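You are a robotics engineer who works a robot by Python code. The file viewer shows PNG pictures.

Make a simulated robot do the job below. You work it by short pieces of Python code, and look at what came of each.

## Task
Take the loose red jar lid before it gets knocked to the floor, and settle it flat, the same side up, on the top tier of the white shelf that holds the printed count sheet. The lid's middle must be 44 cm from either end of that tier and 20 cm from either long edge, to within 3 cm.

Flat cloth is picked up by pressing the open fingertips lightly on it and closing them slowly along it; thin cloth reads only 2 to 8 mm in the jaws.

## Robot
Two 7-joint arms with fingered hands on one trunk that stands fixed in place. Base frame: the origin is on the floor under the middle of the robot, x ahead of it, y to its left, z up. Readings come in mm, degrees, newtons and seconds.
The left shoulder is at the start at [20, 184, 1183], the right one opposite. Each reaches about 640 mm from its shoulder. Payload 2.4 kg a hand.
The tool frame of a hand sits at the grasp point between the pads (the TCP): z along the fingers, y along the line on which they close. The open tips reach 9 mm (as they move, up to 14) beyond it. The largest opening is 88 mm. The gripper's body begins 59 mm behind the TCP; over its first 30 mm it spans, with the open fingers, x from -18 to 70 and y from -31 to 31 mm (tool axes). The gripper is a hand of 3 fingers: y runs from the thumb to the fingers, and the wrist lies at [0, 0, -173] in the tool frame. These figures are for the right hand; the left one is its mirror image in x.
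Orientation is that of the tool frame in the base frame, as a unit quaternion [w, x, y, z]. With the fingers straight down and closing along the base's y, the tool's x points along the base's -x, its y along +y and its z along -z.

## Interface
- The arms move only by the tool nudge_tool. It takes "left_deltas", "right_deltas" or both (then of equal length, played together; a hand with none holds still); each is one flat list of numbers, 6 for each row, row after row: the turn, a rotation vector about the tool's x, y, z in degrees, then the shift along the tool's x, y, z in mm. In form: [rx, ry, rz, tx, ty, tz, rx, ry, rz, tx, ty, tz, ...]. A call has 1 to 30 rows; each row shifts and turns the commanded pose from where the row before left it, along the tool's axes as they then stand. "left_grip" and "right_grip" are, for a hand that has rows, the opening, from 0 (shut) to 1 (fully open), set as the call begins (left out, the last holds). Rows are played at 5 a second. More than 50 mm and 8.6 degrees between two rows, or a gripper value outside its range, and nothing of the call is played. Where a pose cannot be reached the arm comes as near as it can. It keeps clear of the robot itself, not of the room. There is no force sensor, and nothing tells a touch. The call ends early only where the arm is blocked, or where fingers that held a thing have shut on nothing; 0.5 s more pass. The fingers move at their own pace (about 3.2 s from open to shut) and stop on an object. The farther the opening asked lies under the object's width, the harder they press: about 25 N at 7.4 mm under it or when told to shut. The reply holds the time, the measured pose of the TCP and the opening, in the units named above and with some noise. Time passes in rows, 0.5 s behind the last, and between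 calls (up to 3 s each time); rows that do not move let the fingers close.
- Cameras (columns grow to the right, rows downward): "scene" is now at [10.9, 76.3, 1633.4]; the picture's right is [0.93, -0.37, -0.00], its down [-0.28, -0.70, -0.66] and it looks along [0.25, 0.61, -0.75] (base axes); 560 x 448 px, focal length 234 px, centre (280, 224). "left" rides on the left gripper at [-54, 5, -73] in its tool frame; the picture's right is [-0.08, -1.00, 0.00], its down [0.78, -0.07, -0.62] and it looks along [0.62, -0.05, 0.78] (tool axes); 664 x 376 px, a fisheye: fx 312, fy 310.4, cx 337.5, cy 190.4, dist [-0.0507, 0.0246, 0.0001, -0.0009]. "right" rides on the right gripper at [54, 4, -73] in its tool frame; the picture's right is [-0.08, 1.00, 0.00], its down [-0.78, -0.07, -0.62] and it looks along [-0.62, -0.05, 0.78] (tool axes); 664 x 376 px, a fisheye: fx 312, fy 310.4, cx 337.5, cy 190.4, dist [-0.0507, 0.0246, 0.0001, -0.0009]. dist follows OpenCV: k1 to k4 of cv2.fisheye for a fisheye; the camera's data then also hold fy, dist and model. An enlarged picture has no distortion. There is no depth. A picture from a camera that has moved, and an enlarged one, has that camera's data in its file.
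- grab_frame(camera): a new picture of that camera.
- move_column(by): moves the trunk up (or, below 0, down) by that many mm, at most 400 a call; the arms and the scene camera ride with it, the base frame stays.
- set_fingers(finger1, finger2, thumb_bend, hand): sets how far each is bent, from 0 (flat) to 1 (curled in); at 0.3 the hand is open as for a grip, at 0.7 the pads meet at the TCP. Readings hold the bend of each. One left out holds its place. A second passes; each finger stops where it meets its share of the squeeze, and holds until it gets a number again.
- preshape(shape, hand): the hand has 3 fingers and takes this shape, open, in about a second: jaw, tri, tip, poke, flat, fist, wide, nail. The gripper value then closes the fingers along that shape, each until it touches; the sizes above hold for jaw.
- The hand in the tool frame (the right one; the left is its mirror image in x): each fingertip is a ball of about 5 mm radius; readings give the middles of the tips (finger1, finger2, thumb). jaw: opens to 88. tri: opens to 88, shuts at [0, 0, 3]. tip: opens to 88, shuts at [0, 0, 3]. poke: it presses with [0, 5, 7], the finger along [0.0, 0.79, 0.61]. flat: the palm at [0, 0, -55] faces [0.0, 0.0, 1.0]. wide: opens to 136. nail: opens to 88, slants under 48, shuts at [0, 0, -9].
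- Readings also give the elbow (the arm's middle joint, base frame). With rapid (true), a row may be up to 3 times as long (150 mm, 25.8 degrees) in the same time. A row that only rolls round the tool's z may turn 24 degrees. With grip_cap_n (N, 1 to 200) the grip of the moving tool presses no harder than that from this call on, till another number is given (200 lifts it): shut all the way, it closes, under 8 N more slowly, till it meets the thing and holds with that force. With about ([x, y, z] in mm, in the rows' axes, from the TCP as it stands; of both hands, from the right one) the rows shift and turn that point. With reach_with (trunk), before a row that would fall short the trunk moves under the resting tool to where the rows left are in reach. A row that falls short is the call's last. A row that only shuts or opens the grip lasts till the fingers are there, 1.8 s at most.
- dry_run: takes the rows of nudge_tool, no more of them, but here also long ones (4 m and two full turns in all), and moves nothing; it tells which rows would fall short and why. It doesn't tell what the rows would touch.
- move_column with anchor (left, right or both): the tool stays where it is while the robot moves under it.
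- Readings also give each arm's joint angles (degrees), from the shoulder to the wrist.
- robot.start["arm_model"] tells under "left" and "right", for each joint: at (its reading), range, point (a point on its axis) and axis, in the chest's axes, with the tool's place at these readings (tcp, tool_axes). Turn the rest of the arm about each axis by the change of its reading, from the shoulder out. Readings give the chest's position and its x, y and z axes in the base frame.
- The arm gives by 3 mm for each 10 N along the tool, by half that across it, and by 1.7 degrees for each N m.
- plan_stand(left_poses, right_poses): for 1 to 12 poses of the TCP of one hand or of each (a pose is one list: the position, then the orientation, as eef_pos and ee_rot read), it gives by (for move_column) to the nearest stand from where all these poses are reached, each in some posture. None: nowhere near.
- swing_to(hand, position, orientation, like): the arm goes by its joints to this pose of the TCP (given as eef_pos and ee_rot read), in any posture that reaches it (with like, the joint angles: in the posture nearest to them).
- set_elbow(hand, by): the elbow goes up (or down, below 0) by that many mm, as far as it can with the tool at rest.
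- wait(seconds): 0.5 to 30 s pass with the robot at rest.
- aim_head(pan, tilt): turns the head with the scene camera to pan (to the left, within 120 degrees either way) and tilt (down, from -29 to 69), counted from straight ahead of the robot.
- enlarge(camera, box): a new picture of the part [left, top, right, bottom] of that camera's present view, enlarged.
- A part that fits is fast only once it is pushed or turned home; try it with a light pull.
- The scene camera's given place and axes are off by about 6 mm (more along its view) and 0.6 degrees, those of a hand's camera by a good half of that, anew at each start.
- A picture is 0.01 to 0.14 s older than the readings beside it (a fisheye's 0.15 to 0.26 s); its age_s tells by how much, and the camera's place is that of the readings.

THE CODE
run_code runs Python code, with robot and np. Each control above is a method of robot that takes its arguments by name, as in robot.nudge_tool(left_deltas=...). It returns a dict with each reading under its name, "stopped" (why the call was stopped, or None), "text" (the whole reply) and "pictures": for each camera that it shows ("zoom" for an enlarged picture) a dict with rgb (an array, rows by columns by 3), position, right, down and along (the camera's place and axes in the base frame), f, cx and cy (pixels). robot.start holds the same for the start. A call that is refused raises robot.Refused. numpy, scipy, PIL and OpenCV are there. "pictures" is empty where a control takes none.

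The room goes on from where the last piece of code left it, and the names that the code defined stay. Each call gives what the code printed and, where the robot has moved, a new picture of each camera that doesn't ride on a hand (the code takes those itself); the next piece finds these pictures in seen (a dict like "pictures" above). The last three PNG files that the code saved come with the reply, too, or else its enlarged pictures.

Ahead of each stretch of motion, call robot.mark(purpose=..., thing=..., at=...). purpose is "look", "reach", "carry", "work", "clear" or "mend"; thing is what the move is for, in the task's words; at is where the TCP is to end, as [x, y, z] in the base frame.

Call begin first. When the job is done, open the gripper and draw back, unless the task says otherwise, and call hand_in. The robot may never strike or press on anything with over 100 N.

Request:
begin()

```text
The code runs in /workdir/runs/start0.
time: 0.0
left_eef_pos: [249.3, 290.7, 1165.3]
left_ee_rot: [0.0, -0.001, 1.0, 0.0]
left_width: 87.8
left_shape: jaw
left_bend: [0.3, 0.3, 0.3]
left_fingertips: [[-8.1, 48.5, 2.5], [8.4, 48.9, 2.7], [0.2, -50.1, 2.6]]
left_joint angles: [164.7, -15.3, -41.4, 113.3, 23.4, -66.8, 41.3]
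left_elbow: [100.2, 138.2, 1404.0]
right_eef_pos: [274.9, 16.3, 1211.5]
right_ee_rot: [-0.001, 0.0, 1.0, 0.0]
right_width: 88.2
right_shape: jaw
right_bend: [0.3, 0.3, 0.3]
right_fingertips: [[8.2, 48.8, 4.3], [-7.8, 49.5, 4.8], [0.5, -50.6, 3.4]]
right_joint angles: [154.3, -1.1, 53.9, 82.1, -20.2, -81.8, -35.8]
right_elbow: [135.7, -157.9, 1389.0]
trunk travel left (down, up): [-396.0, 434.0]
chest position: [-0.9, 0.6, 1182.0]
chest axes: [[1.0, -0.0004, -0.0002], [0.0004, 1.0, -0.0001], [0.0002, 0.0001, 1.0]]
head pan, tilt: [68.1, 48.7]
at 0 s; pictures: scene
```

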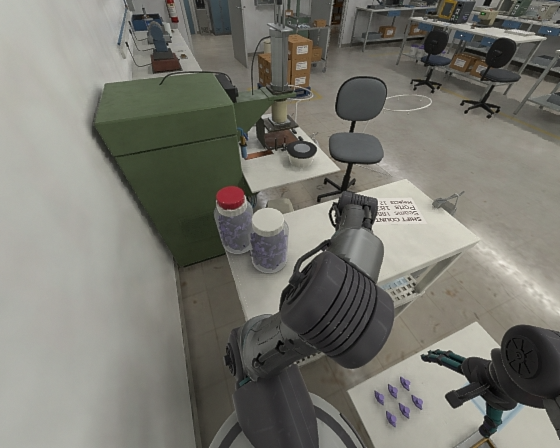

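```python
from PIL import Image
import json
print(robot.start.keys())
print(robot.start['arm_model'])
def sv(p,name,scale=1):
    im=Image.fromarray(np.asarray(p['rgb']).astype('uint8'))
    if scale!=1: im=im.resize((int(im.width*scale),int(im.height*scale)),Image.LANCZOS)
    im.save(name)
def meta(p): return {k:v for k,v in p.items() if k!='rgb'}
P0={}
for c in ['scene','left','right']:
    r=robot.grab_frame(camera=c)
    P0[c]=r['pictures'][c]
    print(meta(P0[c]))
    sv(P0[c],c+'.png',2)
```

```text
dict_keys(['stopped', 'text', 'time', 'left_eef_pos', 'left_ee_rot', 'left_width', 'left_shape', 'left_bend', 'left_fingertips', 'left_joint angles', 'left_elbow', 'right_eef_pos', 'right_ee_rot', 'right_width', 'right_shape', 'right_bend', 'right_fingertips', 'right_joint angles', 'right_elbow', 'trunk travel left (down, up)', 'chest position', 'chest axes', 'head pan, tilt', 'pictures', 'arm_model'])
{'left': {'at': [164.72, -15.33, -41.4, 113.26, 23.41, -66.8, 41.3], 'range': [[-66.0, 170.0], [-23.0, 147.0], [-147.0, 147.0], [2.0, 144.0], [-164.0, 164.0], [-115.0, 115.0], [-172.0, 172.0]], 'point': [[19.8, 123.1, 0.2], [19.8, 184.2, 0.2], [38.0, 165.3, 67.0], [100.7, 137.7, 222.0], [157.7, 186.7, 216.3], [248.8, 290.4, 157.2], [248.8, 290.4, 102.2]], 'axis': [[0.0, -1.0, -0.0001], [-0.9647, 0.0, 0.2634], [-0.254, 0.2644, -0.9304], [-0.5857, 0.7235, 0.3655], [-0.6069, -0.6903, 0.3939], [0.751, -0.6604, -0.0003], [0.0002, -0.0002, 1.0]], 'slides': [False, False, False, False, False, False, False], 'tcp': [248.7, 290.4, -15.9], 'tool_axes': [[-1.0, 0.0004, 0.0002], [0.0004, 1.0, 0.0002], [-0.0002, 0.0002, -1.0]]}, 'right': {'at': [154.3, -1.05, 53.92, 82.05, -20.17, -81.82, -35.84], 'range': [[-66.0, 170.0], [-23.0, 147.0], [-147.0, 147.0], [2.0, 144.0], [-164.0, 164.0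], [-115.0, 115.0], [-172.0, 172.0]], 'point': [[19.8, -123.3, 0.2], [19.8, -184.4, 0.2], [50.9, -183.1, 64.9], [137.2, -158.8, 208.7], [187.4, -104.6, 223.1], [274.4, 16.0, 201.8], [274.5, 16.0, 146.8]], 'axis': [[0.0, -1.0, -0.0001], [0.9012, 0.0, -0.4334], [0.4334, 0.0183, 0.901], [-0.733, 0.5888, 0.3406], [0.5792, 0.8028, -0.1415], [0.8111, -0.5849, 0.0008], [0.0012, 0.0002, -1.0]], 'slides': [False, False, False, False, False, False, False], 'tcp': [274.6, 16.0, 28.7], 'tool_axes': [[-1.0, -0.0007, -0.0012], [-0.0007, 1.0, 0.0002], [0.0012, 0.0002, -1.0]]}}
{'position': array([  10.9,   76.3, 1633.4]), 'right': array([ 9.278e-01, -3.730e-01, -2.000e-04]), 'down': array([-0.2803, -0.697 , -0.66  ]), 'along': array([ 0.2461,  0.6124, -0.7512]), 'f': 233.7, 'cx': 280.0, 'cy': 224.0, 'age_s': 0.047}
{'position': array([ 303.4,  295.1, 1238.9]), 'right': array([ 0.0845, -0.9965, -0.0013]), 'down': array([-0.7811, -0.067 ,  0.6208]), 'along': array([-0.6187, -0.0514, -0.7839]), 'f': 312.0, 'cx': 337.5, 'cy': 190.4, 'fy': 310.4, 'dist': array([-0.0507,  0.0246,  0.0001, -0.0009]), 'model': 'fisheye', 'age_s': 0.169}
{'position': array([ 222.4,   21.1, 1283. ]), 'right': array([0.0849, 0.9964, 0.001 ]), 'down': array([ 0.7801, -0.0671,  0.6221]), 'along': array([ 0.6199, -0.052 , -0.783 ]), 'f': 312.0, 'cx': 337.5, 'cy': 190.4, 'fy': 310.4, 'dist': array([-0.0507,  0.0246,  0.0001, -0.0009]), 'model': 'fisheye', 'age_s': 0.207}
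at 0 s; pictures: scene.png, left.png, right.png
```

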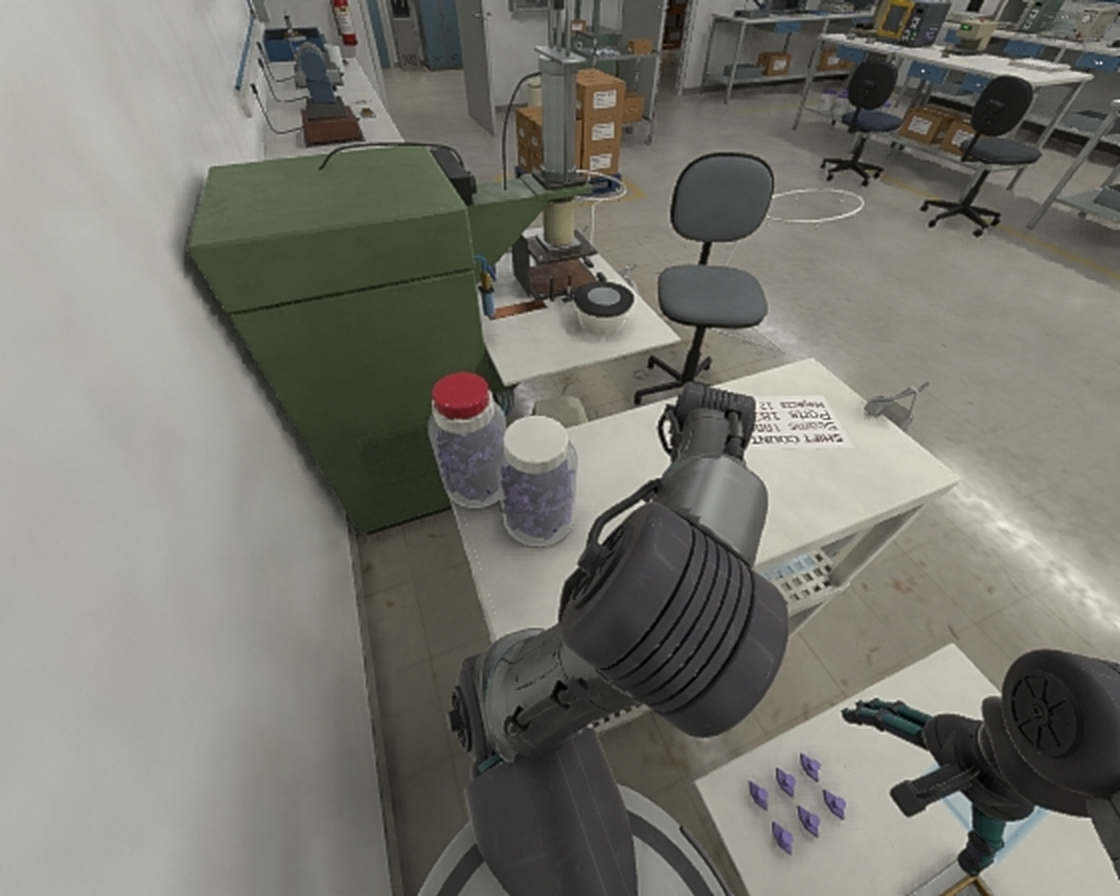

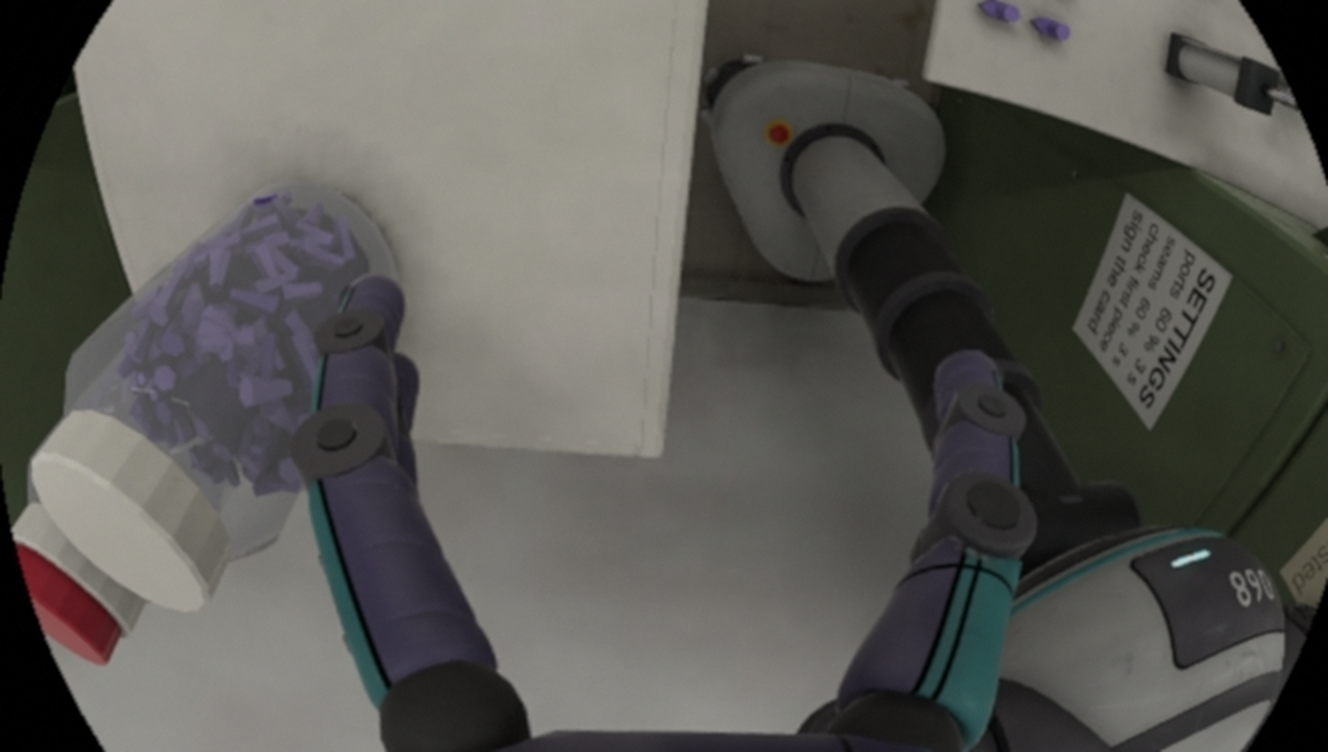

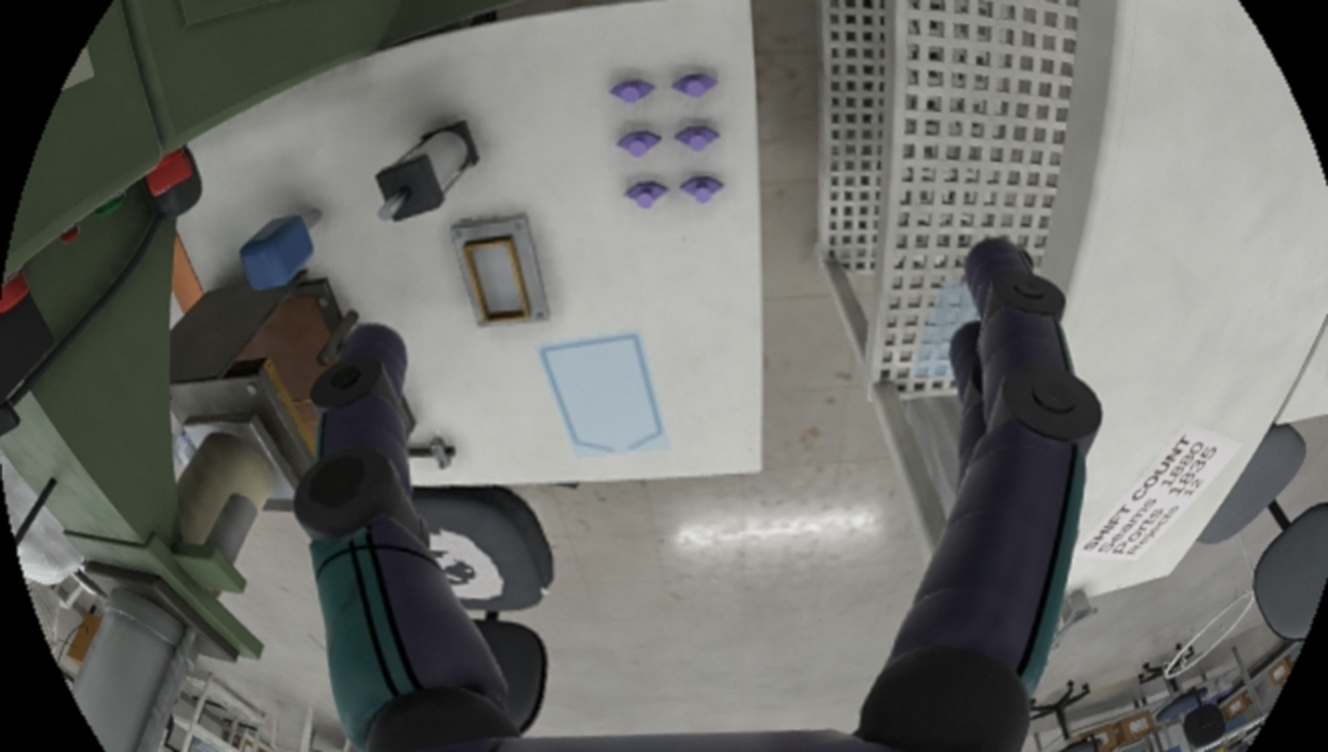

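```python
Z={}
def zoom(cam,box,name):
    r=robot.enlarge(camera=cam,box=box); p=r['pictures']['zoom']; Z[name]=p; print(name,p['rgb'].shape,meta(p)); sv(p,name+'.png'); return p
zoom('scene',[200,175,310,285],'z1')
zoom('scene',[360,160,500,270],'z2')
zoom('left',[0,180,160,376],'z3')
```

```text
z1 (448, 560, 3) {'position': array([  10.9,   76.3, 1633.4]), 'right': array([ 9.278e-01, -3.730e-01, -2.000e-04]), 'down': array([-0.2803, -0.697 , -0.66  ]), 'along': array([ 0.2461,  0.6124, -0.7512]), 'f': 951.7, 'cx': 381.8, 'cy': 199.6, 'age_s': 0.047}
z2 (448, 560, 3) {'position': array([  10.9,   76.3, 1633.4]), 'right': array([ 9.278e-01, -3.730e-01, -2.000e-04]), 'down': array([-0.2803, -0.697 , -0.66  ]), 'along': array([ 0.2461,  0.6124, -0.7512]), 'f': 934.7, 'cx': -320.0, 'cy': 260.0, 'age_s': 0.047}
z3 (664, 664, 3) {'position': array([ 303.4,  295.1, 1238.9]), 'right': array([ 0.0845, -0.9965, -0.0013]), 'down': array([-0.7811, -0.067 ,  0.6208]), 'along': array([-0.6187, -0.0514, -0.7839]), 'f': 300.9, 'cx': 645.0, 'cy': 18.7, 'age_s': 0.169}
at 0 s; pictures: z1.png, z2.png, z3.png
```

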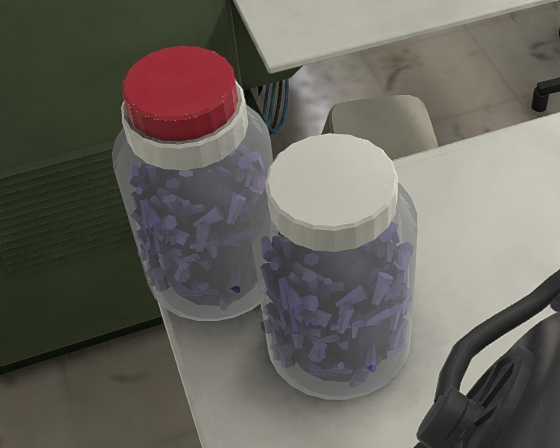

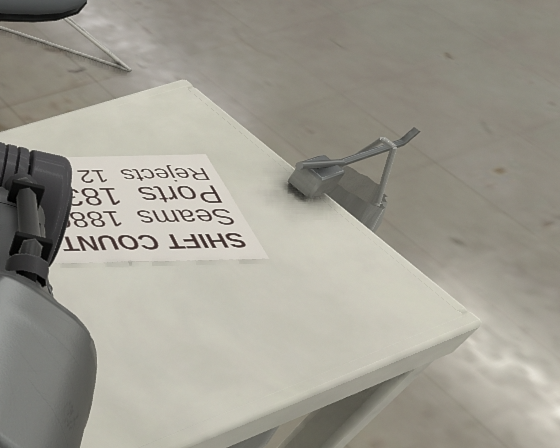

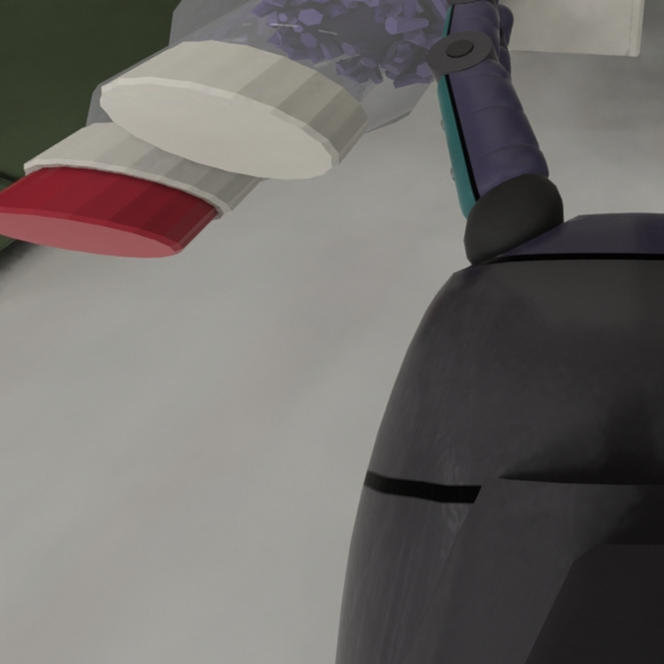

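```python
import cv2
def ray(p,u,v):
    if p.get('model')=='fisheye':
        K=np.array([[p['f'],0,p['cx']],[0,p['fy'],p['cy']],[0,0,1.]])
        x,y=cv2.fisheye.undistortPoints(np.array([[[u,v]]],float),K,np.array(p['dist'],float))[0,0]
    else:
        x=(u-p['cx'])/p['f']; y=(v-p['cy'])/p.get('fy',p['f'])
    d=x*np.array(p['right'])+y*np.array(p['down'])+np.array(p['along'])
    return np.array(p['position'],float),d/np.linalg.norm(d)
def onz(p,u,v,z):
    o,d=ray(p,u,v); return o+d*(z-o[2])/d[2]
def proj(p,X):
    X=np.atleast_2d(X)-np.array(p['position'])
    c=np.stack([X@np.array(p['right']),X@np.array(p['down']),X@np.array(p['along'])],1)
    if p.get('model')=='fisheye':
        r=np.hypot(c[:,0],c[:,1]); th=np.arctan2(r,c[:,2]); k=p['dist']
        td=th*(1+k[0]*th**2+k[1]*th**4+k[2]*th**6+k[3]*th**8)
        return np.stack([p['cx']+p['f']*td*c[:,0]/r,p['cy']+p['fy']*td*c[:,1]/r],1)
    return np.stack([p['cx']+p['f']*c[:,0]/c[:,2],p['cy']+p.get('fy',p['f'])*c[:,1]/c[:,2]],1)
def tri(*rs):
    A=np.zeros((3,3));b=np.zeros(3)
    for o,d in rs:
        M=np.eye(3)-np.outer(d,d);A+=M;b+=M@o
    X=np.linalg.solve(A,b)
    return X,[np.linalg.norm(np.cross(X-o,d)) for o,d in rs]
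np.set_printoptions(precision=1,suppress=True)
print('far right',tri(ray(Z['z2'],185,80),ray(P0['right'],585,287)))
for z in [850,880,900,920,950]:
    a=onz(Z['z2'],185,80,z);b=onz(Z['z2'],481,322,z);c=onz(P0['left'],330.5,228.5,z)
    print(z,a,b,c,np.linalg.norm(a-b),np.linalg.norm(b-c), onz(Z['z1'],160,318,z),onz(Z['z1'],200,447,z),onz(Z['z1'],559,115,z),onz(Z['z1'],400,158,z))
zoom('scene',[205,178,265,226],'z4')
zoom('left',[280,150,400,250],'z5')
zoom('right',[510,190,650,330],'z6')
```

```text
far right (array([875.1, 660.7, 964. ]), [np.float64(3.5643943736371084), np.float64(3.5643943736369716)])
850 [1016.6  760.4  850. ] [1018.4  319.2  850. ] [-90.9 274.7 850. ] 441.24230418596136 1110.1920643987667 [  6.2 652.3 850. ] [  7.5 502.9 850. ] [512.9 760.5 850. ] [310.3 765.8 850. ]
880 [978.1 734.2 880. ] [979.8 309.9 880. ] [-60.5 276.2 880. ] 424.34510080891397 1040.8438899056316 [  6.4 630.2 880. ] [  7.6 486.6 880. ] [493.6 734.3 880. ] [298.9 739.4 880. ]
900 [952.4 716.8 900. ] [954.1 303.7 900. ] [-40.2 277.3 900. ] 413.0802985575491 994.6508837829269 [  6.5 615.5 900. ] [  7.7 475.7 900. ] [480.8 716.9 900. ] [291.2 721.8 900. ]
920 [926.8 699.3 920. ] [928.4 297.5 920. ] [-19.9 278.3 920. ] 401.8154963061843 948.494499512167 [  6.6 600.8 920. ] [  7.8 464.8 920. ] [468.  699.4 920. ] [283.6 704.2 920. ]
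950 [888.2 673.1 950. ] [889.8 288.2 950. ] [ 10.5 279.9 950. ] 384.91829292913707 879.3412028225265 [  6.8 578.7 950. ] [  7.9 448.4 950. ] [448.8 673.2 950. ] [272.1 677.8 950. ]
z4 (448, 560, 3) {'position': array([  10.9,   76.3, 1633.4]), 'right': array([ 0.9, -0.4, -0. ]), 'down': array([-0.3, -0.7, -0.7]), 'along': array([ 0.2,  0.6, -0.8]), 'f': 2181.0, 'cx': 700.0, 'cy': 429.3, 'age_s': 0.047}
z5 (664, 664, 3) {'position': array([ 303.4,  295.1, 1238.9]), 'right': array([ 0.1, -1. , -0. ]), 'down': array([-0.8, -0.1,  0.6]), 'along': array([-0.6, -0.1, -0.8]), 'f': 1677.4, 'cx': 317.6, 'cy': 277.5, 'age_s': 0.169}
z6 (664, 664, 3) {'position': array([ 222.4,   21.1, 1283. ]), 'right': array([0.1, 1. , 0. ]), 'down': array([ 0.8, -0.1,  0.6]), 'along': array([ 0.6, -0.1, -0.8]), 'f': 309.3, 'cx': 0.5, 'cy': 0.5, 'age_s': 0.207}
at 0 s; pictures: z4.png, z5.png, z6.png
```

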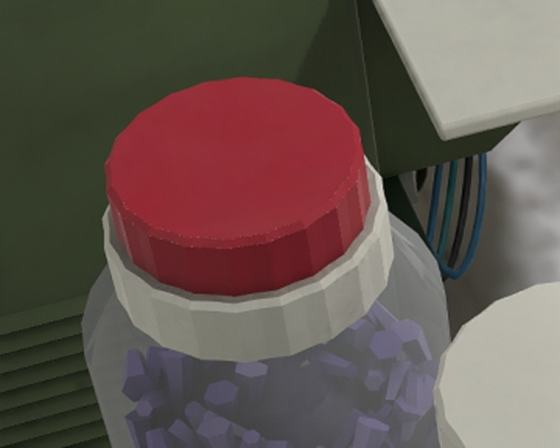

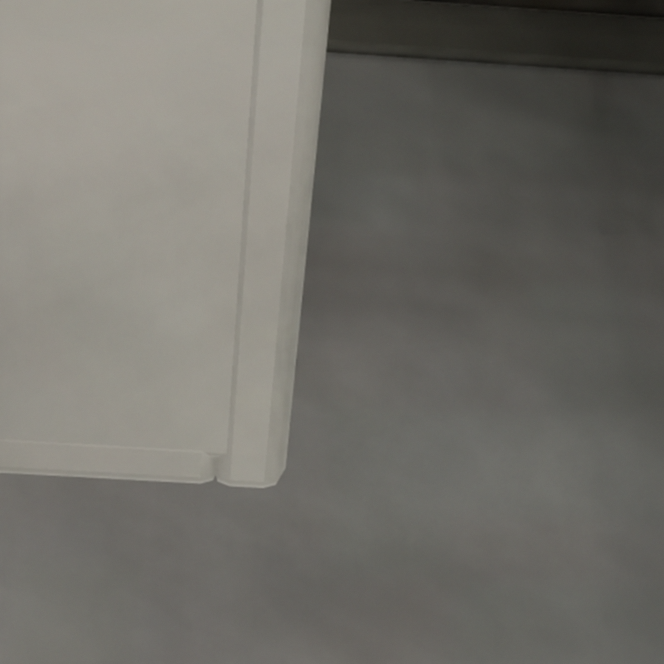

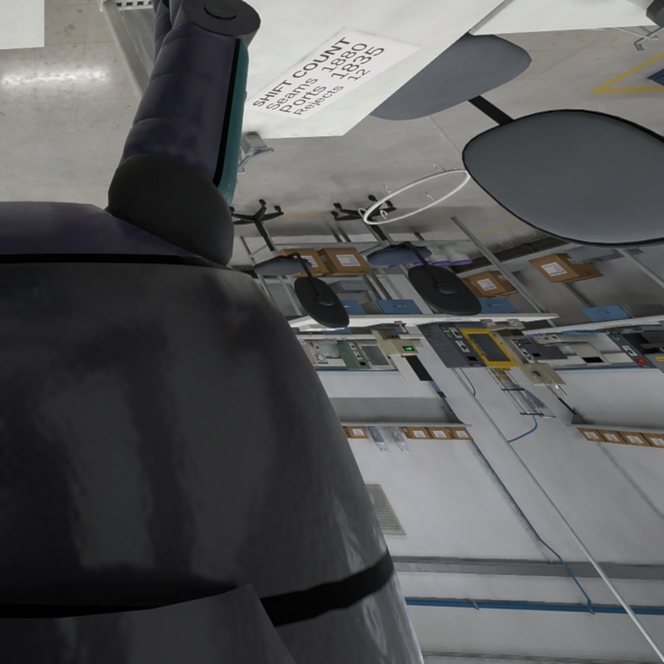

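```python
np.set_printoptions(precision=3,suppress=True)
zoom('left',[0,250,90,340],'z7')
zoom('scene',[212,182,250,220],'z8')
zoom('left',[10,195,125,310],'z9')
```

```text
z7 (664, 664, 3) {'position': array([ 303.4,  295.1, 1238.9]), 'right': array([ 0.085, -0.997, -0.001]), 'down': array([-0.781, -0.067,  0.621]), 'along': array([-0.619, -0.051, -0.784]), 'f': 352.4, 'cx': 755.6, 'cy': -91.9, 'age_s': 0.169}
z8 (448, 560, 3) {'position': array([  10.9,   76.3, 1633.4]), 'right': array([ 0.928, -0.373, -0.   ]), 'down': array([-0.28 , -0.697, -0.66 ]), 'along': array([ 0.246,  0.612, -0.751]), 'f': 2754.9, 'cx': 857.7, 'cy': 495.2, 'age_s': 0.047}
z9 (664, 664, 3) {'position': array([ 303.4,  295.1, 1238.9]), 'right': array([ 0.085, -0.997, -0.001]), 'down': array([-0.781, -0.067,  0.621]), 'along': array([-0.619, -0.051, -0.784]), 'f': 312.3, 'cx': 669.6, 'cy': -5.9, 'age_s': 0.169}
at 0 s; pictures: z7.png, z8.png, z9.png
```

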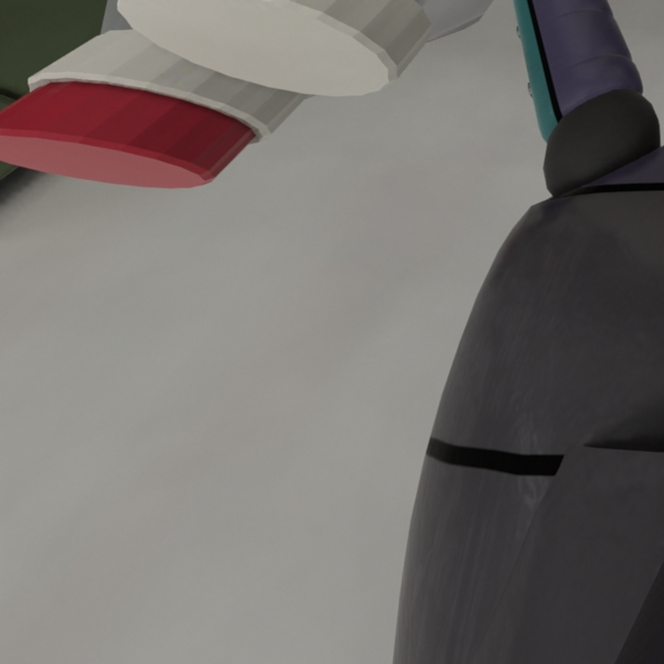

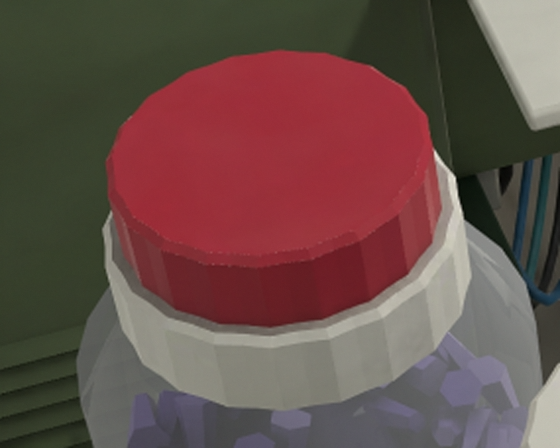

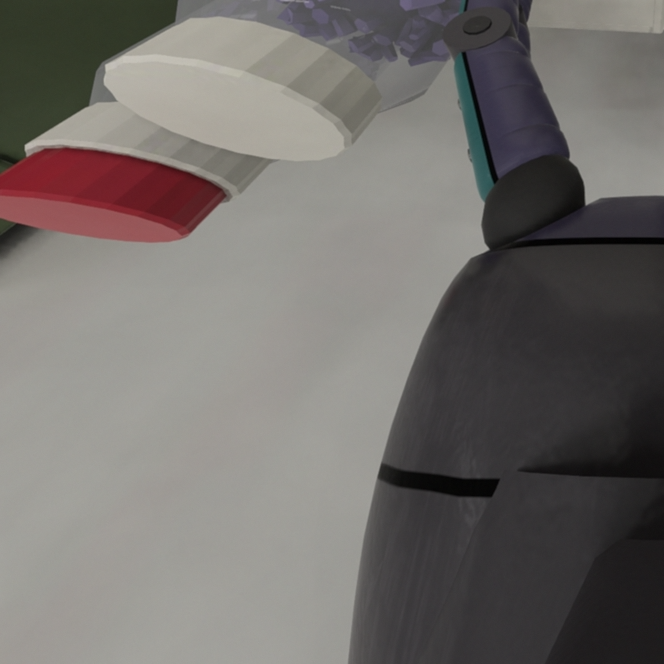

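```python
from scipy.optimize import least_squares
def circ(c,r,n=720):
    t=np.linspace(0,2*np.pi,n,endpoint=False); return np.stack([c[0]+r*np.cos(t),c[1]+r*np.sin(t),np.full(n,c[2])],1)
def cres(p,pts,c,r):
    C=circ(c,r,2000); out=[]
    for u,v in pts:
        o,d=ray(p,u,v); out.append(np.linalg.norm(np.cross(C-o,d),axis=1).min())
    return out
top8=[(107,165),(120,125),(147,96),(187,69),(240,54),(280,50),(330,53),(373,67),(408,92),(428,122),(433,155),(423,187),(396,218),(358,241),(310,258),(260,266),(212,262),(165,251),(130,226),(112,198)]
bot8=[(144,290),(175,311),(218,325),(268,328),(322,322),(370,303),(408,277),(431,245)]
top3=[(0,213),(40,208),(100,216),(150,234),(180,249),(165,256),(130,258),(80,252),(30,243),(0,232)]
bot3=[(32,171),(55,165),(100,169),(150,181),(190,195),(215,210)]
wt8=[(104,228),(112,268),(139,306),(184,331),(242,343),(305,338),(365,320),(415,290),(447,247),(459,205)]
wb8=[(140,359),(188,393),(245,407),(307,405),(370,385),(425,355),(458,318)]
wt3=[(24,165),(47,158),(100,162),(150,175),(200,196),(228,209)]
def f(x):
    cx,cy,zt,zb,r=x
    return cres(Z['z8'],top8,(cx,cy,zt),r)+cres(Z['z8'],bot8,(cx,cy,zb),r)+cres(Z['z3'],top3,(cx,cy,zt),r)+cres(Z['z3'],bot3,(cx,cy,zb),r)
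s=least_squares(f,[70,520,1170,1145,38]);print(s.x,np.abs(s.fun).max(),s.fun.std())
def f(x):
    cx,cy,zt,zb,r=x
    return cres(Z['z8'],wt8,(cx,cy,zt),r)+cres(Z['z8'],wb8,(cx,cy,zb),r)+cres(Z['z3'],wt3,(cx,cy,zt),r)
s=least_squares(f,[70,520,1150,1125,42]);print(s.x,np.abs(s.fun).max(),s.fun.std())
n1=[(266,181),(275,156),(300,139),(332,133),(365,140),(390,160),(398,185),(390,208),(365,225),(332,231),(300,225),(275,206)]
n3=[(101,92),(118,78),(160,76),(215,85),(275,110),(320,140),(335,165),(310,177),(260,178),(200,165),(140,140),(105,112)]
def f(x):
    return cres(Z['z1'],n1,x[:3],x[3])+cres(Z['z3'],n3,x[:3],x[3])
s=least_squares(f,[130,440,1150,42]);print(s.x,np.abs(s.fun).max(),s.fun.std())
```

```text
[ -17.494  209.844 1239.522 1190.348  333.533] 23.48211099052456 7.992012189315227
[ -27.044 -532.317 1163.039 1132.939 1109.859] 23.294933245161612 4.99277672171552
[ 142.779  494.668 1156.028   45.424] 1.978515557866801 0.5625438969657417
at 0 s; pictures: none, as the robot has not moved
```

```python
g=onz(Z['z8'],270,157,1180);print(g)
def cres(p,pts,c,r):
    uv=proj(p,circ(c,r,3000)); dist=np.linalg.norm(np.array(c)-p['position'])
    out=[]
    for u,v in pts:
        o,d=ray(p,u,v); X=onz(p,u,v,c[2]); sg=np.sign(np.hypot(X[0]-c[0],X[1]-c[1])-r)
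        out.append(sg*np.linalg.norm(np.cross(circ(c,r,3000)-o,d),axis=1).min())
    return out
def f(x):
    cx,cy,zt,zb,r=x
    return cres(Z['z8'],top8,(cx,cy,zt),r)+cres(Z['z8'],bot8,(cx,cy,zb),r)+cres(Z['z3'],top3,(cx,cy,zt),r)+cres(Z['z3'],bot3,(cx,cy,zb),r)
s=least_squares(f,[g[0],g[1],1180,1156,39],diff_step=1e-4,bounds=([0,450,1100,1100,20],[200,700,1230,1230,60]));print(s.x,np.abs(s.fun).max(),s.fun.std()); lid=s.x
def f(x):
    cx,cy,zt,zb,r=x
    return cres(Z['z8'],wt8,(cx,cy,zt),r)+cres(Z['z8'],wb8,(cx,cy,zb),r)+cres(Z['z3'],wt3,(cx,cy,zt),r)
s=least_squares(f,[g[0],g[1],1156,1130,45],diff_step=1e-4,bounds=([0,450,1100,1100,20],[200,700,1230,1230,60]));print(s.x,np.abs(s.fun).max(),s.fun.std())
```

```text
[  66.775  602.367 1180.   ]
[  67.214  603.568 1180.207 1158.949   39.997] 2.341278751076346 0.7509254277425074
[  67.091  606.034 1156.848 1133.707   44.585] 1.762189756346958 0.5493306655146908
at 0 s; pictures: none, as the robot has not moved
```

```python
from scipy.spatial.transform import Rotation as R, Slerp
def q2R(q): return R.from_quat([q[1],q[2],q[3],q[0]])
def R2q(r): x,y,z,w=r.as_quat(); return [float(w),float(x),float(y),float(z)]
Rdown=q2R([0,0,1,0])
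def ori(head,tilt): return R.from_euler('z',head,degrees=True)*R.from_euler('y',-tilt,degrees=True)*Rdown
print(ori(84,30).as_matrix())
def rows_from(poses,p0,r0):
    out=[];p=np.array(p0,float);r=r0
    for pn,rn in poses:
        out+=list((r.inv()*rn).as_rotvec(degrees=True))+list(r.inv().apply(np.array(pn)-p)); p=np.array(pn,float);r=rn
    return [float(v) for v in out]
p0=np.array(robot.start['left_eef_pos']);r0=q2R(robot.start['left_ee_rot'])
# finger joints in tool frame
def to_tool_plane(p,u,v,pos,rot,x):
    o,d=ray(p,u,v);o=rot.inv().apply(o-pos);d=rot.inv().apply(d);return o+d*(x-o[0])/d[0]
for uv,x in [((378,298),-8),((349,328),-15),((338,435),-16),((965,372),0),((992,405),-8),((993,508),-9)]:
    print(uv,to_tool_plane(P0['left'],uv[0]/2,uv[1]/2,p0,r0,x))
print(2*proj(P0['left'],p0+r0.apply(np.array(robot.start['left_fingertips']))))
for tilt in [0,20,25,30,35]:
    poses=[((110,520,1260),ori(70,tilt)),((67,604,1172),ori(80,tilt)),((67,604,1220),ori(80,tilt)),((300,570,1200),ori(55,tilt)),((448,480,1020),ori(35,tilt)),((448,480,962),ori(35,tilt))]
    r=robot.dry_run(left_deltas=rows_from(poses,p0,r0)); print(tilt,r['text'])
```

```text
[[-0.091 -0.995  0.052]
 [-0.861  0.105  0.497]
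 [-0.5    0.    -0.866]]
(378, 298) [-8.    45.051  0.123]
(349, 328) [-15.     39.959 -18.007]
(338, 435) [-16.     32.505 -36.751]
(965, 372) [  0.    -48.848   2.474]
(992, 405) [ -8.    -42.584 -15.953]
(993, 508) [ -9.    -34.123 -35.206]
[[364.458 288.989]
 [381.556 372.238]
 [970.475 373.025]]
0 left hand would fall short: row 3, 4, 5, 6 (row 3: the arm is stretched; short by 22.0 mm and 0.0 degrees; no clear posture reaches the last pose from here; with reach_with the robot looks for a place from which the rows are in reach)
left fingertips at the last pose, as now bent (base frame): [[427.0, 524.0, 960.0], [414.0, 515.0, 960.0], [477.0, 438.0, 960.0]]
20 every row is in reach
left fingertips at the last pose, as now bent (base frame): [[427.0, 524.0, 963.0], [415.0, 516.0, 958.0], [478.0, 439.0, 960.0]]
25 every row is in reach
left fingertips at the last pose, as now bent (base frame): [[427.0, 524.0, 964.0], [415.0, 516.0, 957.0], [478.0, 439.0, 960.0]]
30 every row is in reach
left fingertips at the last pose, as now bent (base frame): [[427.0, 524.0, 965.0], [416.0, 516.0, 957.0], [478.0, 439.0, 961.0]]
35 every row is in reach
left fingertips at the last pose, as now bent (base frame): [[427.0, 524.0, 965.0], [416.0, 517.0, 956.0], [478.0, 439.0, 961.0]]
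at 0 s; pictures: scene
```

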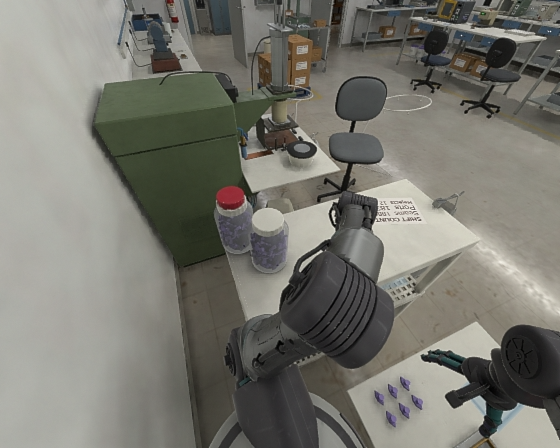

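```python
TILT=25
def bez(ctrl,t):
    c=[np.array(x,float) for x in ctrl]
    while len(c)>1: c=[a*(1-t)+b*t for a,b in zip(c[:-1],c[1:])]
    return c[0]
def path(ctrl,ra,rb,n,ease=0.6):
    ts=np.linspace(0,1,400);pts=np.array([bez(ctrl,t) for t in ts]);L=np.r_[0,np.cumsum(np.linalg.norm(np.diff(pts,axis=0),axis=1))]
    sl=Slerp([0,1],R.concatenate([ra,rb]));out=[]
    for i in range(1,n+1):
        u=i/n;u=(1-ease)*u+ease*(3*u*u-2*u**3);u=min(u,1)
        out.append((bez(ctrl,np.interp(u*L[-1],L,ts)),sl(u)))
    return out
Rg=ori(72,TILT);zt=Rg.apply([0,0,1])
top=np.array([67.2,604,1180.])
pre=top-55*zt
poses=path([p0,(225,350,1255),(100,510,1285),pre],r0,Rg,14)
rows=rows_from(poses,p0,r0)
A=np.array(rows).reshape(-1,6);print(np.linalg.norm(A[:,:3],axis=1).max(),np.linalg.norm(A[:,3:],axis=1).max())
print(np.array([p for p,_ in poses]))
print('wall',onz(P0['scene'],180,270,0),onz(P0['scene'],199,440,0))
d=robot.dry_run(left_deltas=rows);print(d['text'])
if 'every row is in reach' in d['text']:
    robot.mark(purpose='reach',thing='red jar lid',at=[float(v) for v in top+7.5*zt])
    print(robot.preshape(shape='wide',hand='left')['text'])
    r=robot.nudge_tool(left_deltas=rows);print(r['text'])
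    cp,cr=poses[-1]
    g=robot.grab_frame(camera='left');P1=g['pictures']['left'];sv(P1,'l1.png',2);print(meta(P1));r1=r
```

```text
6.982470786444873 34.96250719976495
[[ 245.7    298.731 1176.335]
 [ 239.14   311.385 1190.457]
 [ 229.174  328.606 1205.636]
 [ 215.9    349.857 1220.234]
 [ 199.829  374.311 1233.134]
 [ 181.685  401.034 1243.646]
 [ 162.28   429.075 1251.358]
 [ 142.452  457.489 1256.035]
 [ 123.052  485.331 1257.573]
 [ 104.929  511.636 1256.   ]
 [  88.922  535.406 1251.553]
 [  75.795  555.624 1244.823]
 [  66.109  571.344 1236.972]
 [  60.017  581.894 1229.847]]
wall [-371.162 1253.23     0.   ] [-390.56   193.267    0.   ]
every row is in reach
left fingertips at the last pose, as now bent (base frame): [[17.0, 605.0, 1232.0], [12.0, 592.0, 1225.0], [109.0, 568.0, 1229.0]]
time: 0.9
left_eef_pos: [249.2, 290.9, 1165.3]
left_ee_rot: [0.0, -0.001, 1.0, 0.0]
left_width: 135.4
left_shape: wide
left_bend: [0.0, 0.0, 0.0]
left_fingertips: [[-8.1, 72.7, -12.0], [7.7, 72.4, -11.8], [-0.3, -72.8, -14.2]]
left_joint angles: [164.7, -15.3, -41.4, 113.3, 23.4, -66.8, 41.3]
left_elbow: [100.2, 138.2, 1404.0]
right_eef_pos: [274.9, 16.4, 1211.5]
right_ee_rot: [-0.001, 0.0, 1.0, 0.0]
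right_width: 88.2
right_shape: jaw
right_bend: [0.3, 0.3, 0.3]
right_fingertips: [[8.2, 48.8, 4.3], [-7.8, 49.5, 4.8], [0.5, -50.6, 3.4]]
right_joint angles: [154.3, -1.1, 53.9, 82.1, -20.2, -81.8, -35.8]
right_elbow: [135.7, -157.9, 1389.0]
trunk travel left (down, up): [-396.0, 434.0]
chest position: [-0.9, 0.6, 1182.0]
chest axes: [[1.0, 0.0, -0.0002], [0.0, 1.0, -0.0001], [0.0002, 0.0001, 1.0]]
head pan, tilt: [68.1, 48.7]
time: 4.2
left_eef_pos: [60.0, 583.0, 1231.0]
left_ee_rot: [0.175, -0.573, 0.791, 0.126]
left_width: 135.5
left_shape: wide
left_bend: [0.0, 0.0, 0.0]
left_fingertips: [[-8.1, 72.7, -12.0], [7.7, 72.4, -11.8], [-0.1, -72.3, -14.2]]
left_joint angles: [158.8, 22.1, -104.1, 78.9, 41.5, -65.4, 51.0]
left_elbow: [90.7, 299.3, 1382.7]
right_eef_pos: [275.0, 16.5, 1211.3]
right_ee_rot: [-0.001, 0.0, 1.0, 0.0]
right_width: 88.2
right_shape: jaw
right_bend: [0.3, 0.3, 0.3]
right_fingertips: [[8.2, 48.8, 4.3], [-7.8, 49.5, 4.8], [0.5, -50.6, 3.4]]
right_joint angles: [154.2, -1.1, 53.9, 82.1, -20.2, -81.7, -35.8]
right_elbow: [140.1, -158.0, 1389.7]
left joints allow a turn about the tool's z of: [230.0, -130.0]
trunk travel left (down, up): [-396.0, 434.0]
chest position: [-1.0, 0.7, 1182.2]
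chest axes: [[1.0, 0.0, -0.0001], [0.0, 1.0, -0.0002], [0.0001, 0.0002, 1.0]]
head pan, tilt: [68.1, 48.7]
{'position': array([  61.7,  602.1, 1319.8]), 'right': array([ 0.97 , -0.238,  0.037]), 'down': array([-0.24 , -0.942,  0.235]), 'along': array([-0.021, -0.237, -0.971]), 'f': 312.0, 'cx': 337.5, 'cy': 190.4, 'fy': 310.4, 'dist': array([-0.051,  0.025,  0.   , -0.001]), 'model': 'fisheye', 'age_s': 0.185}
at 4 s; pictures: scene, l1.png
```

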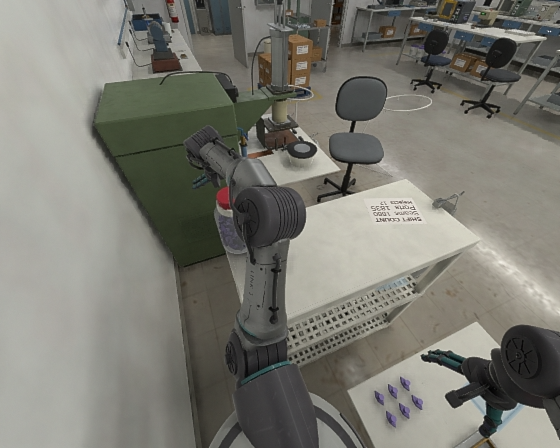

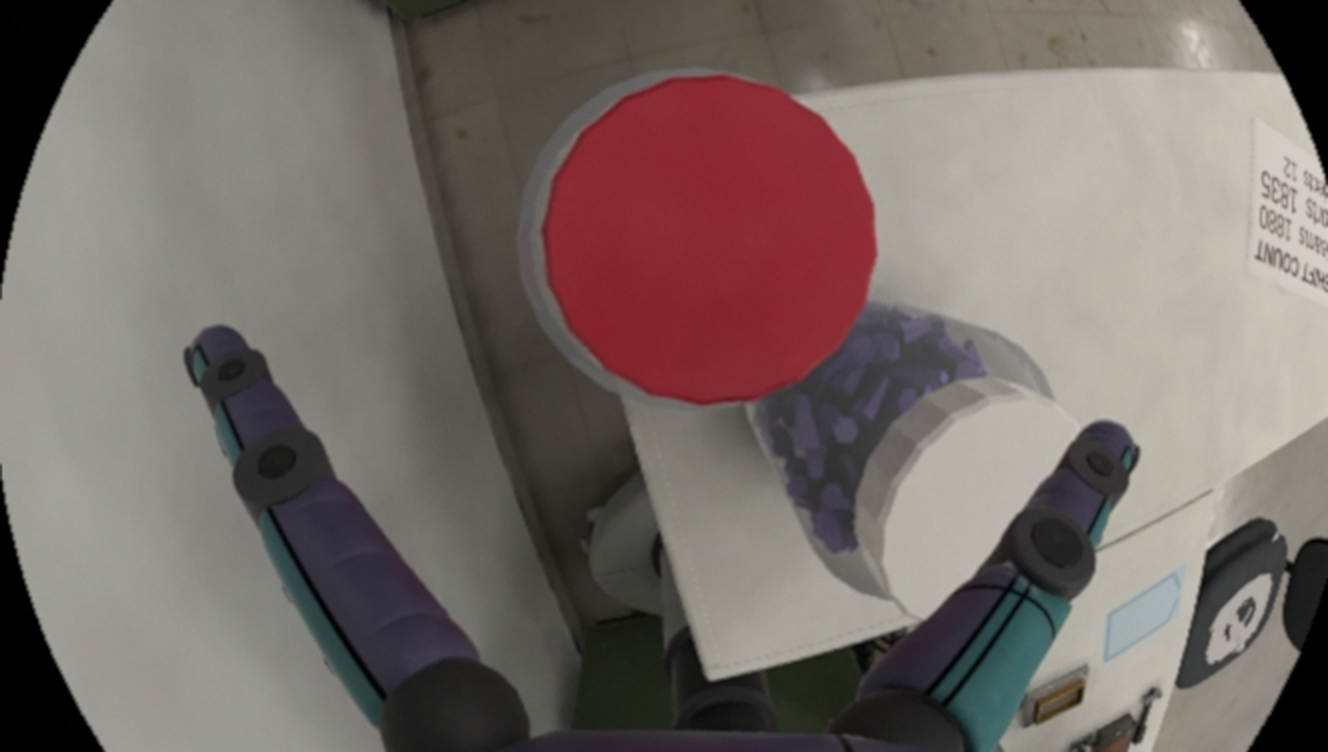

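```python
S1=seen['scene']
def redmask(p):
    a=np.asarray(p['rgb']).astype(int); m=((a[...,0]-a[...,1]>45)&(a[...,0]-a[...,2]>35)).astype('uint8')
    n,lab,st,_=cv2.connectedComponentsWithStats(m); k=1+np.argmax(st[1:,4]); return (lab==k).astype('uint8')
def outline(p):
    cs,_=cv2.findContours(redmask(p),cv2.RETR_EXTERNAL,cv2.CHAIN_APPROX_NONE); return max(cs,key=len)[:,0,:].astype(float)
def fitc(X):
    A=np.c_[2*X[:,:2],np.ones(len(X))];s=np.linalg.lstsq(A,(X[:,:2]**2).sum(1),rcond=None)[0];return s[0],s[1],np.sqrt(s[2]+s[0]**2+s[1]**2)
za=zoom('left',[250,20,460,220],'za')
for p in (P1,za):
  ol=outline(p)[::4]
  for z in [1174,1178,1182]:
    print(z,np.array(fitc(np.array([onz(p,u+.5,v+.5,z) for u,v in ol]))))
ol=outline(za)[::50]+.5
def f(x):
    cx,cy,zt_,zb,r=x
    return cres(za,ol,(cx,cy,zt_),r)+cres(Z['z3'],top3,(cx,cy,zt_),r)+cres(Z['z3'],bot3,(cx,cy,zb),r)
s=least_squares(f,lid,diff_step=1e-4);print(s.x,np.abs(s.fun).max(),s.fun.std())
print('near-left corner',tri(ray(Z['z5'],280,486),ray(P1,708/2,680/2)))
zb=zoom('scene',[355,180,445,252],'zb')
zc=zoom('left',[590,40,664,170],'zc')
zd=zoom('scene',[270,165,490,341],'zd')
```

```text
za (664, 664, 3) {'position': array([  61.7,  602.1, 1319.8]), 'right': array([ 0.97 , -0.238,  0.037]), 'down': array([-0.24 , -0.942,  0.235]), 'along': array([-0.021, -0.237, -0.971]), 'f': 822.9, 'cx': 270.8, 'cy': 564.7, 'age_s': 0.185}
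1174 [ 75.815 597.495  39.933]
1178 [ 75.428 597.621  38.837]
1182 [ 75.041 597.748  37.742]
1174 [ 75.754 597.374  40.166]
1178 [ 75.368 597.503  39.064]
1182 [ 74.983 597.633  37.962]
[  74.808  597.418 1181.764 1160.42    38.212] 2.5221436170384726 0.8062742516299168
near-left corner (array([ 21.729, 281.123, 960.147]), [np.float64(1.2326824487624393), np.float64(1.2326824487623738)])
zb (448, 560, 3) {'position': array([  10.7,   76.5, 1633.5]), 'right': array([ 0.928, -0.373,  0.   ]), 'down': array([-0.28 , -0.697, -0.66 ]), 'along': array([ 0.246,  0.613, -0.751]), 'f': 1454.0, 'cx': -466.7, 'cy': 273.8, 'age_s': 0.03}
zc (664, 664, 3) {'position': array([  61.7,  602.1, 1319.8]), 'right': array([ 0.97 , -0.238,  0.037]), 'down': array([-0.24 , -0.942,  0.235]), 'along': array([-0.021, -0.237, -0.971]), 'f': 323.0, 'cx': -28.9, 'cy': 692.5, 'age_s': 0.185}
zd (448, 560, 3) {'position': array([  10.7,   76.5, 1633.5]), 'right': array([ 0.928, -0.373,  0.   ]), 'down': array([-0.28 , -0.697, -0.66 ]), 'along': array([ 0.246,  0.613, -0.751]), 'f': 594.8, 'cx': 25.5, 'cy': 150.2, 'age_s': 0.03}
at 4 s; pictures: zb.png, zc.png, zd.png
```

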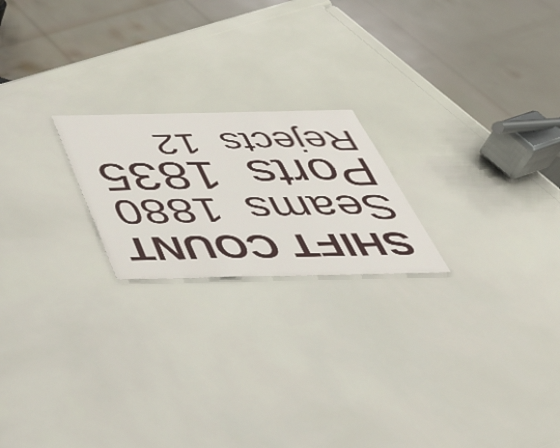

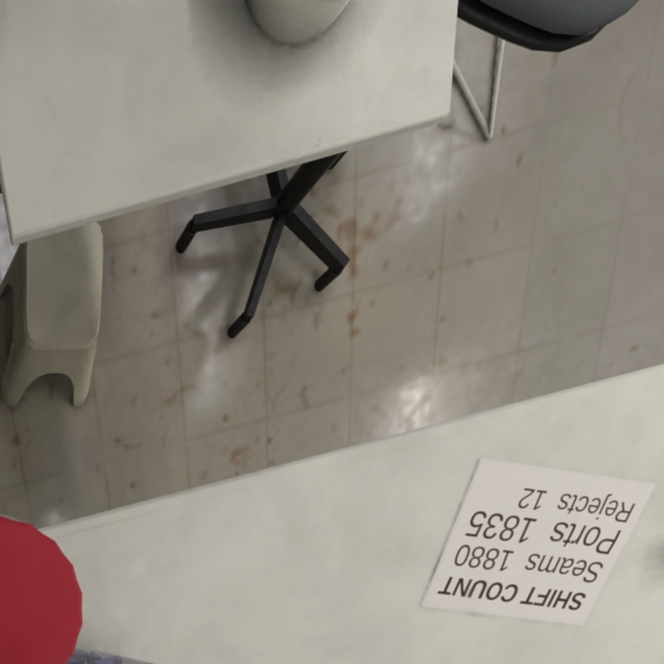

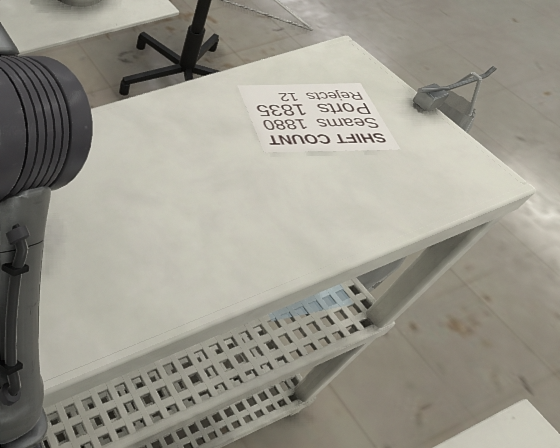

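```python
from PIL import ImageDraw
def mark_img(p,name,pts,rad=None):
    im=Image.fromarray(np.asarray(p['rgb']).astype('uint8'));dr=ImageDraw.Draw(im)
    for X in pts:
        u,v=proj(p,X)[0];dr.line([u-3,v,u+3,v],fill=(255,255,0));dr.line([u,v-3,u,v+3],fill=(255,255,0))
        if rad:
            d=X-p['position'];d/=np.linalg.norm(d);a=np.cross(d,[0,0,1.]);a/=np.linalg.norm(a);b=np.cross(d,a)
            t=np.linspace(0,6.29,30);C=X+rad*(np.outer(np.cos(t),a)+np.outer(np.sin(t),b))
            dr.line([tuple(q) for q in proj(p,C)],fill=(255,255,0))
    im.save(name)
tipsL=np.array(r1['left_eef_pos'])+q2R(r1['left_ee_rot']).apply(np.array(r1['left_fingertips']))
tipsR=np.array(r1['right_eef_pos'])+q2R(r1['right_ee_rot']).apply(np.array(r1['right_fingertips']))
ze=zoom('left',[80,145,150,215],'ze');mark_img(ze,'ze.png',tipsL,5)
zf=zoom('left',[520,190,590,260],'zf');mark_img(zf,'zf.png',tipsL,5)
zg=zoom('scene',[180,155,255,215],'zg');mark_img(zg,'zg.png',tipsL,5)
```

```text
ze (664, 664, 3) {'position': array([  61.7,  602.1, 1319.8]), 'right': array([ 0.97 , -0.238,  0.037]), 'down': array([-0.24 , -0.942,  0.235]), 'along': array([-0.021, -0.237, -0.971]), 'f': 1502.7, 'cx': 1715.2, 'cy': 402.3, 'age_s': 0.185}
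zf (664, 664, 3) {'position': array([  61.7,  602.1, 1319.8]), 'right': array([ 0.97 , -0.238,  0.037]), 'down': array([-0.24 , -0.942,  0.235]), 'along': array([-0.021, -0.237, -0.971]), 'f': 1489.2, 'cx': -1005.5, 'cy': 102.0, 'age_s': 0.185}
zg (448, 560, 3) {'position': array([  10.7,   76.5, 1633.5]), 'right': array([ 0.928, -0.373,  0.   ]), 'down': array([-0.28 , -0.697, -0.66 ]), 'along': array([ 0.246,  0.613, -0.751]), 'f': 1744.8, 'cx': 746.7, 'cy': 515.2, 'age_s': 0.03}
at 4 s; pictures: ze.png, zf.png, zg.png
```

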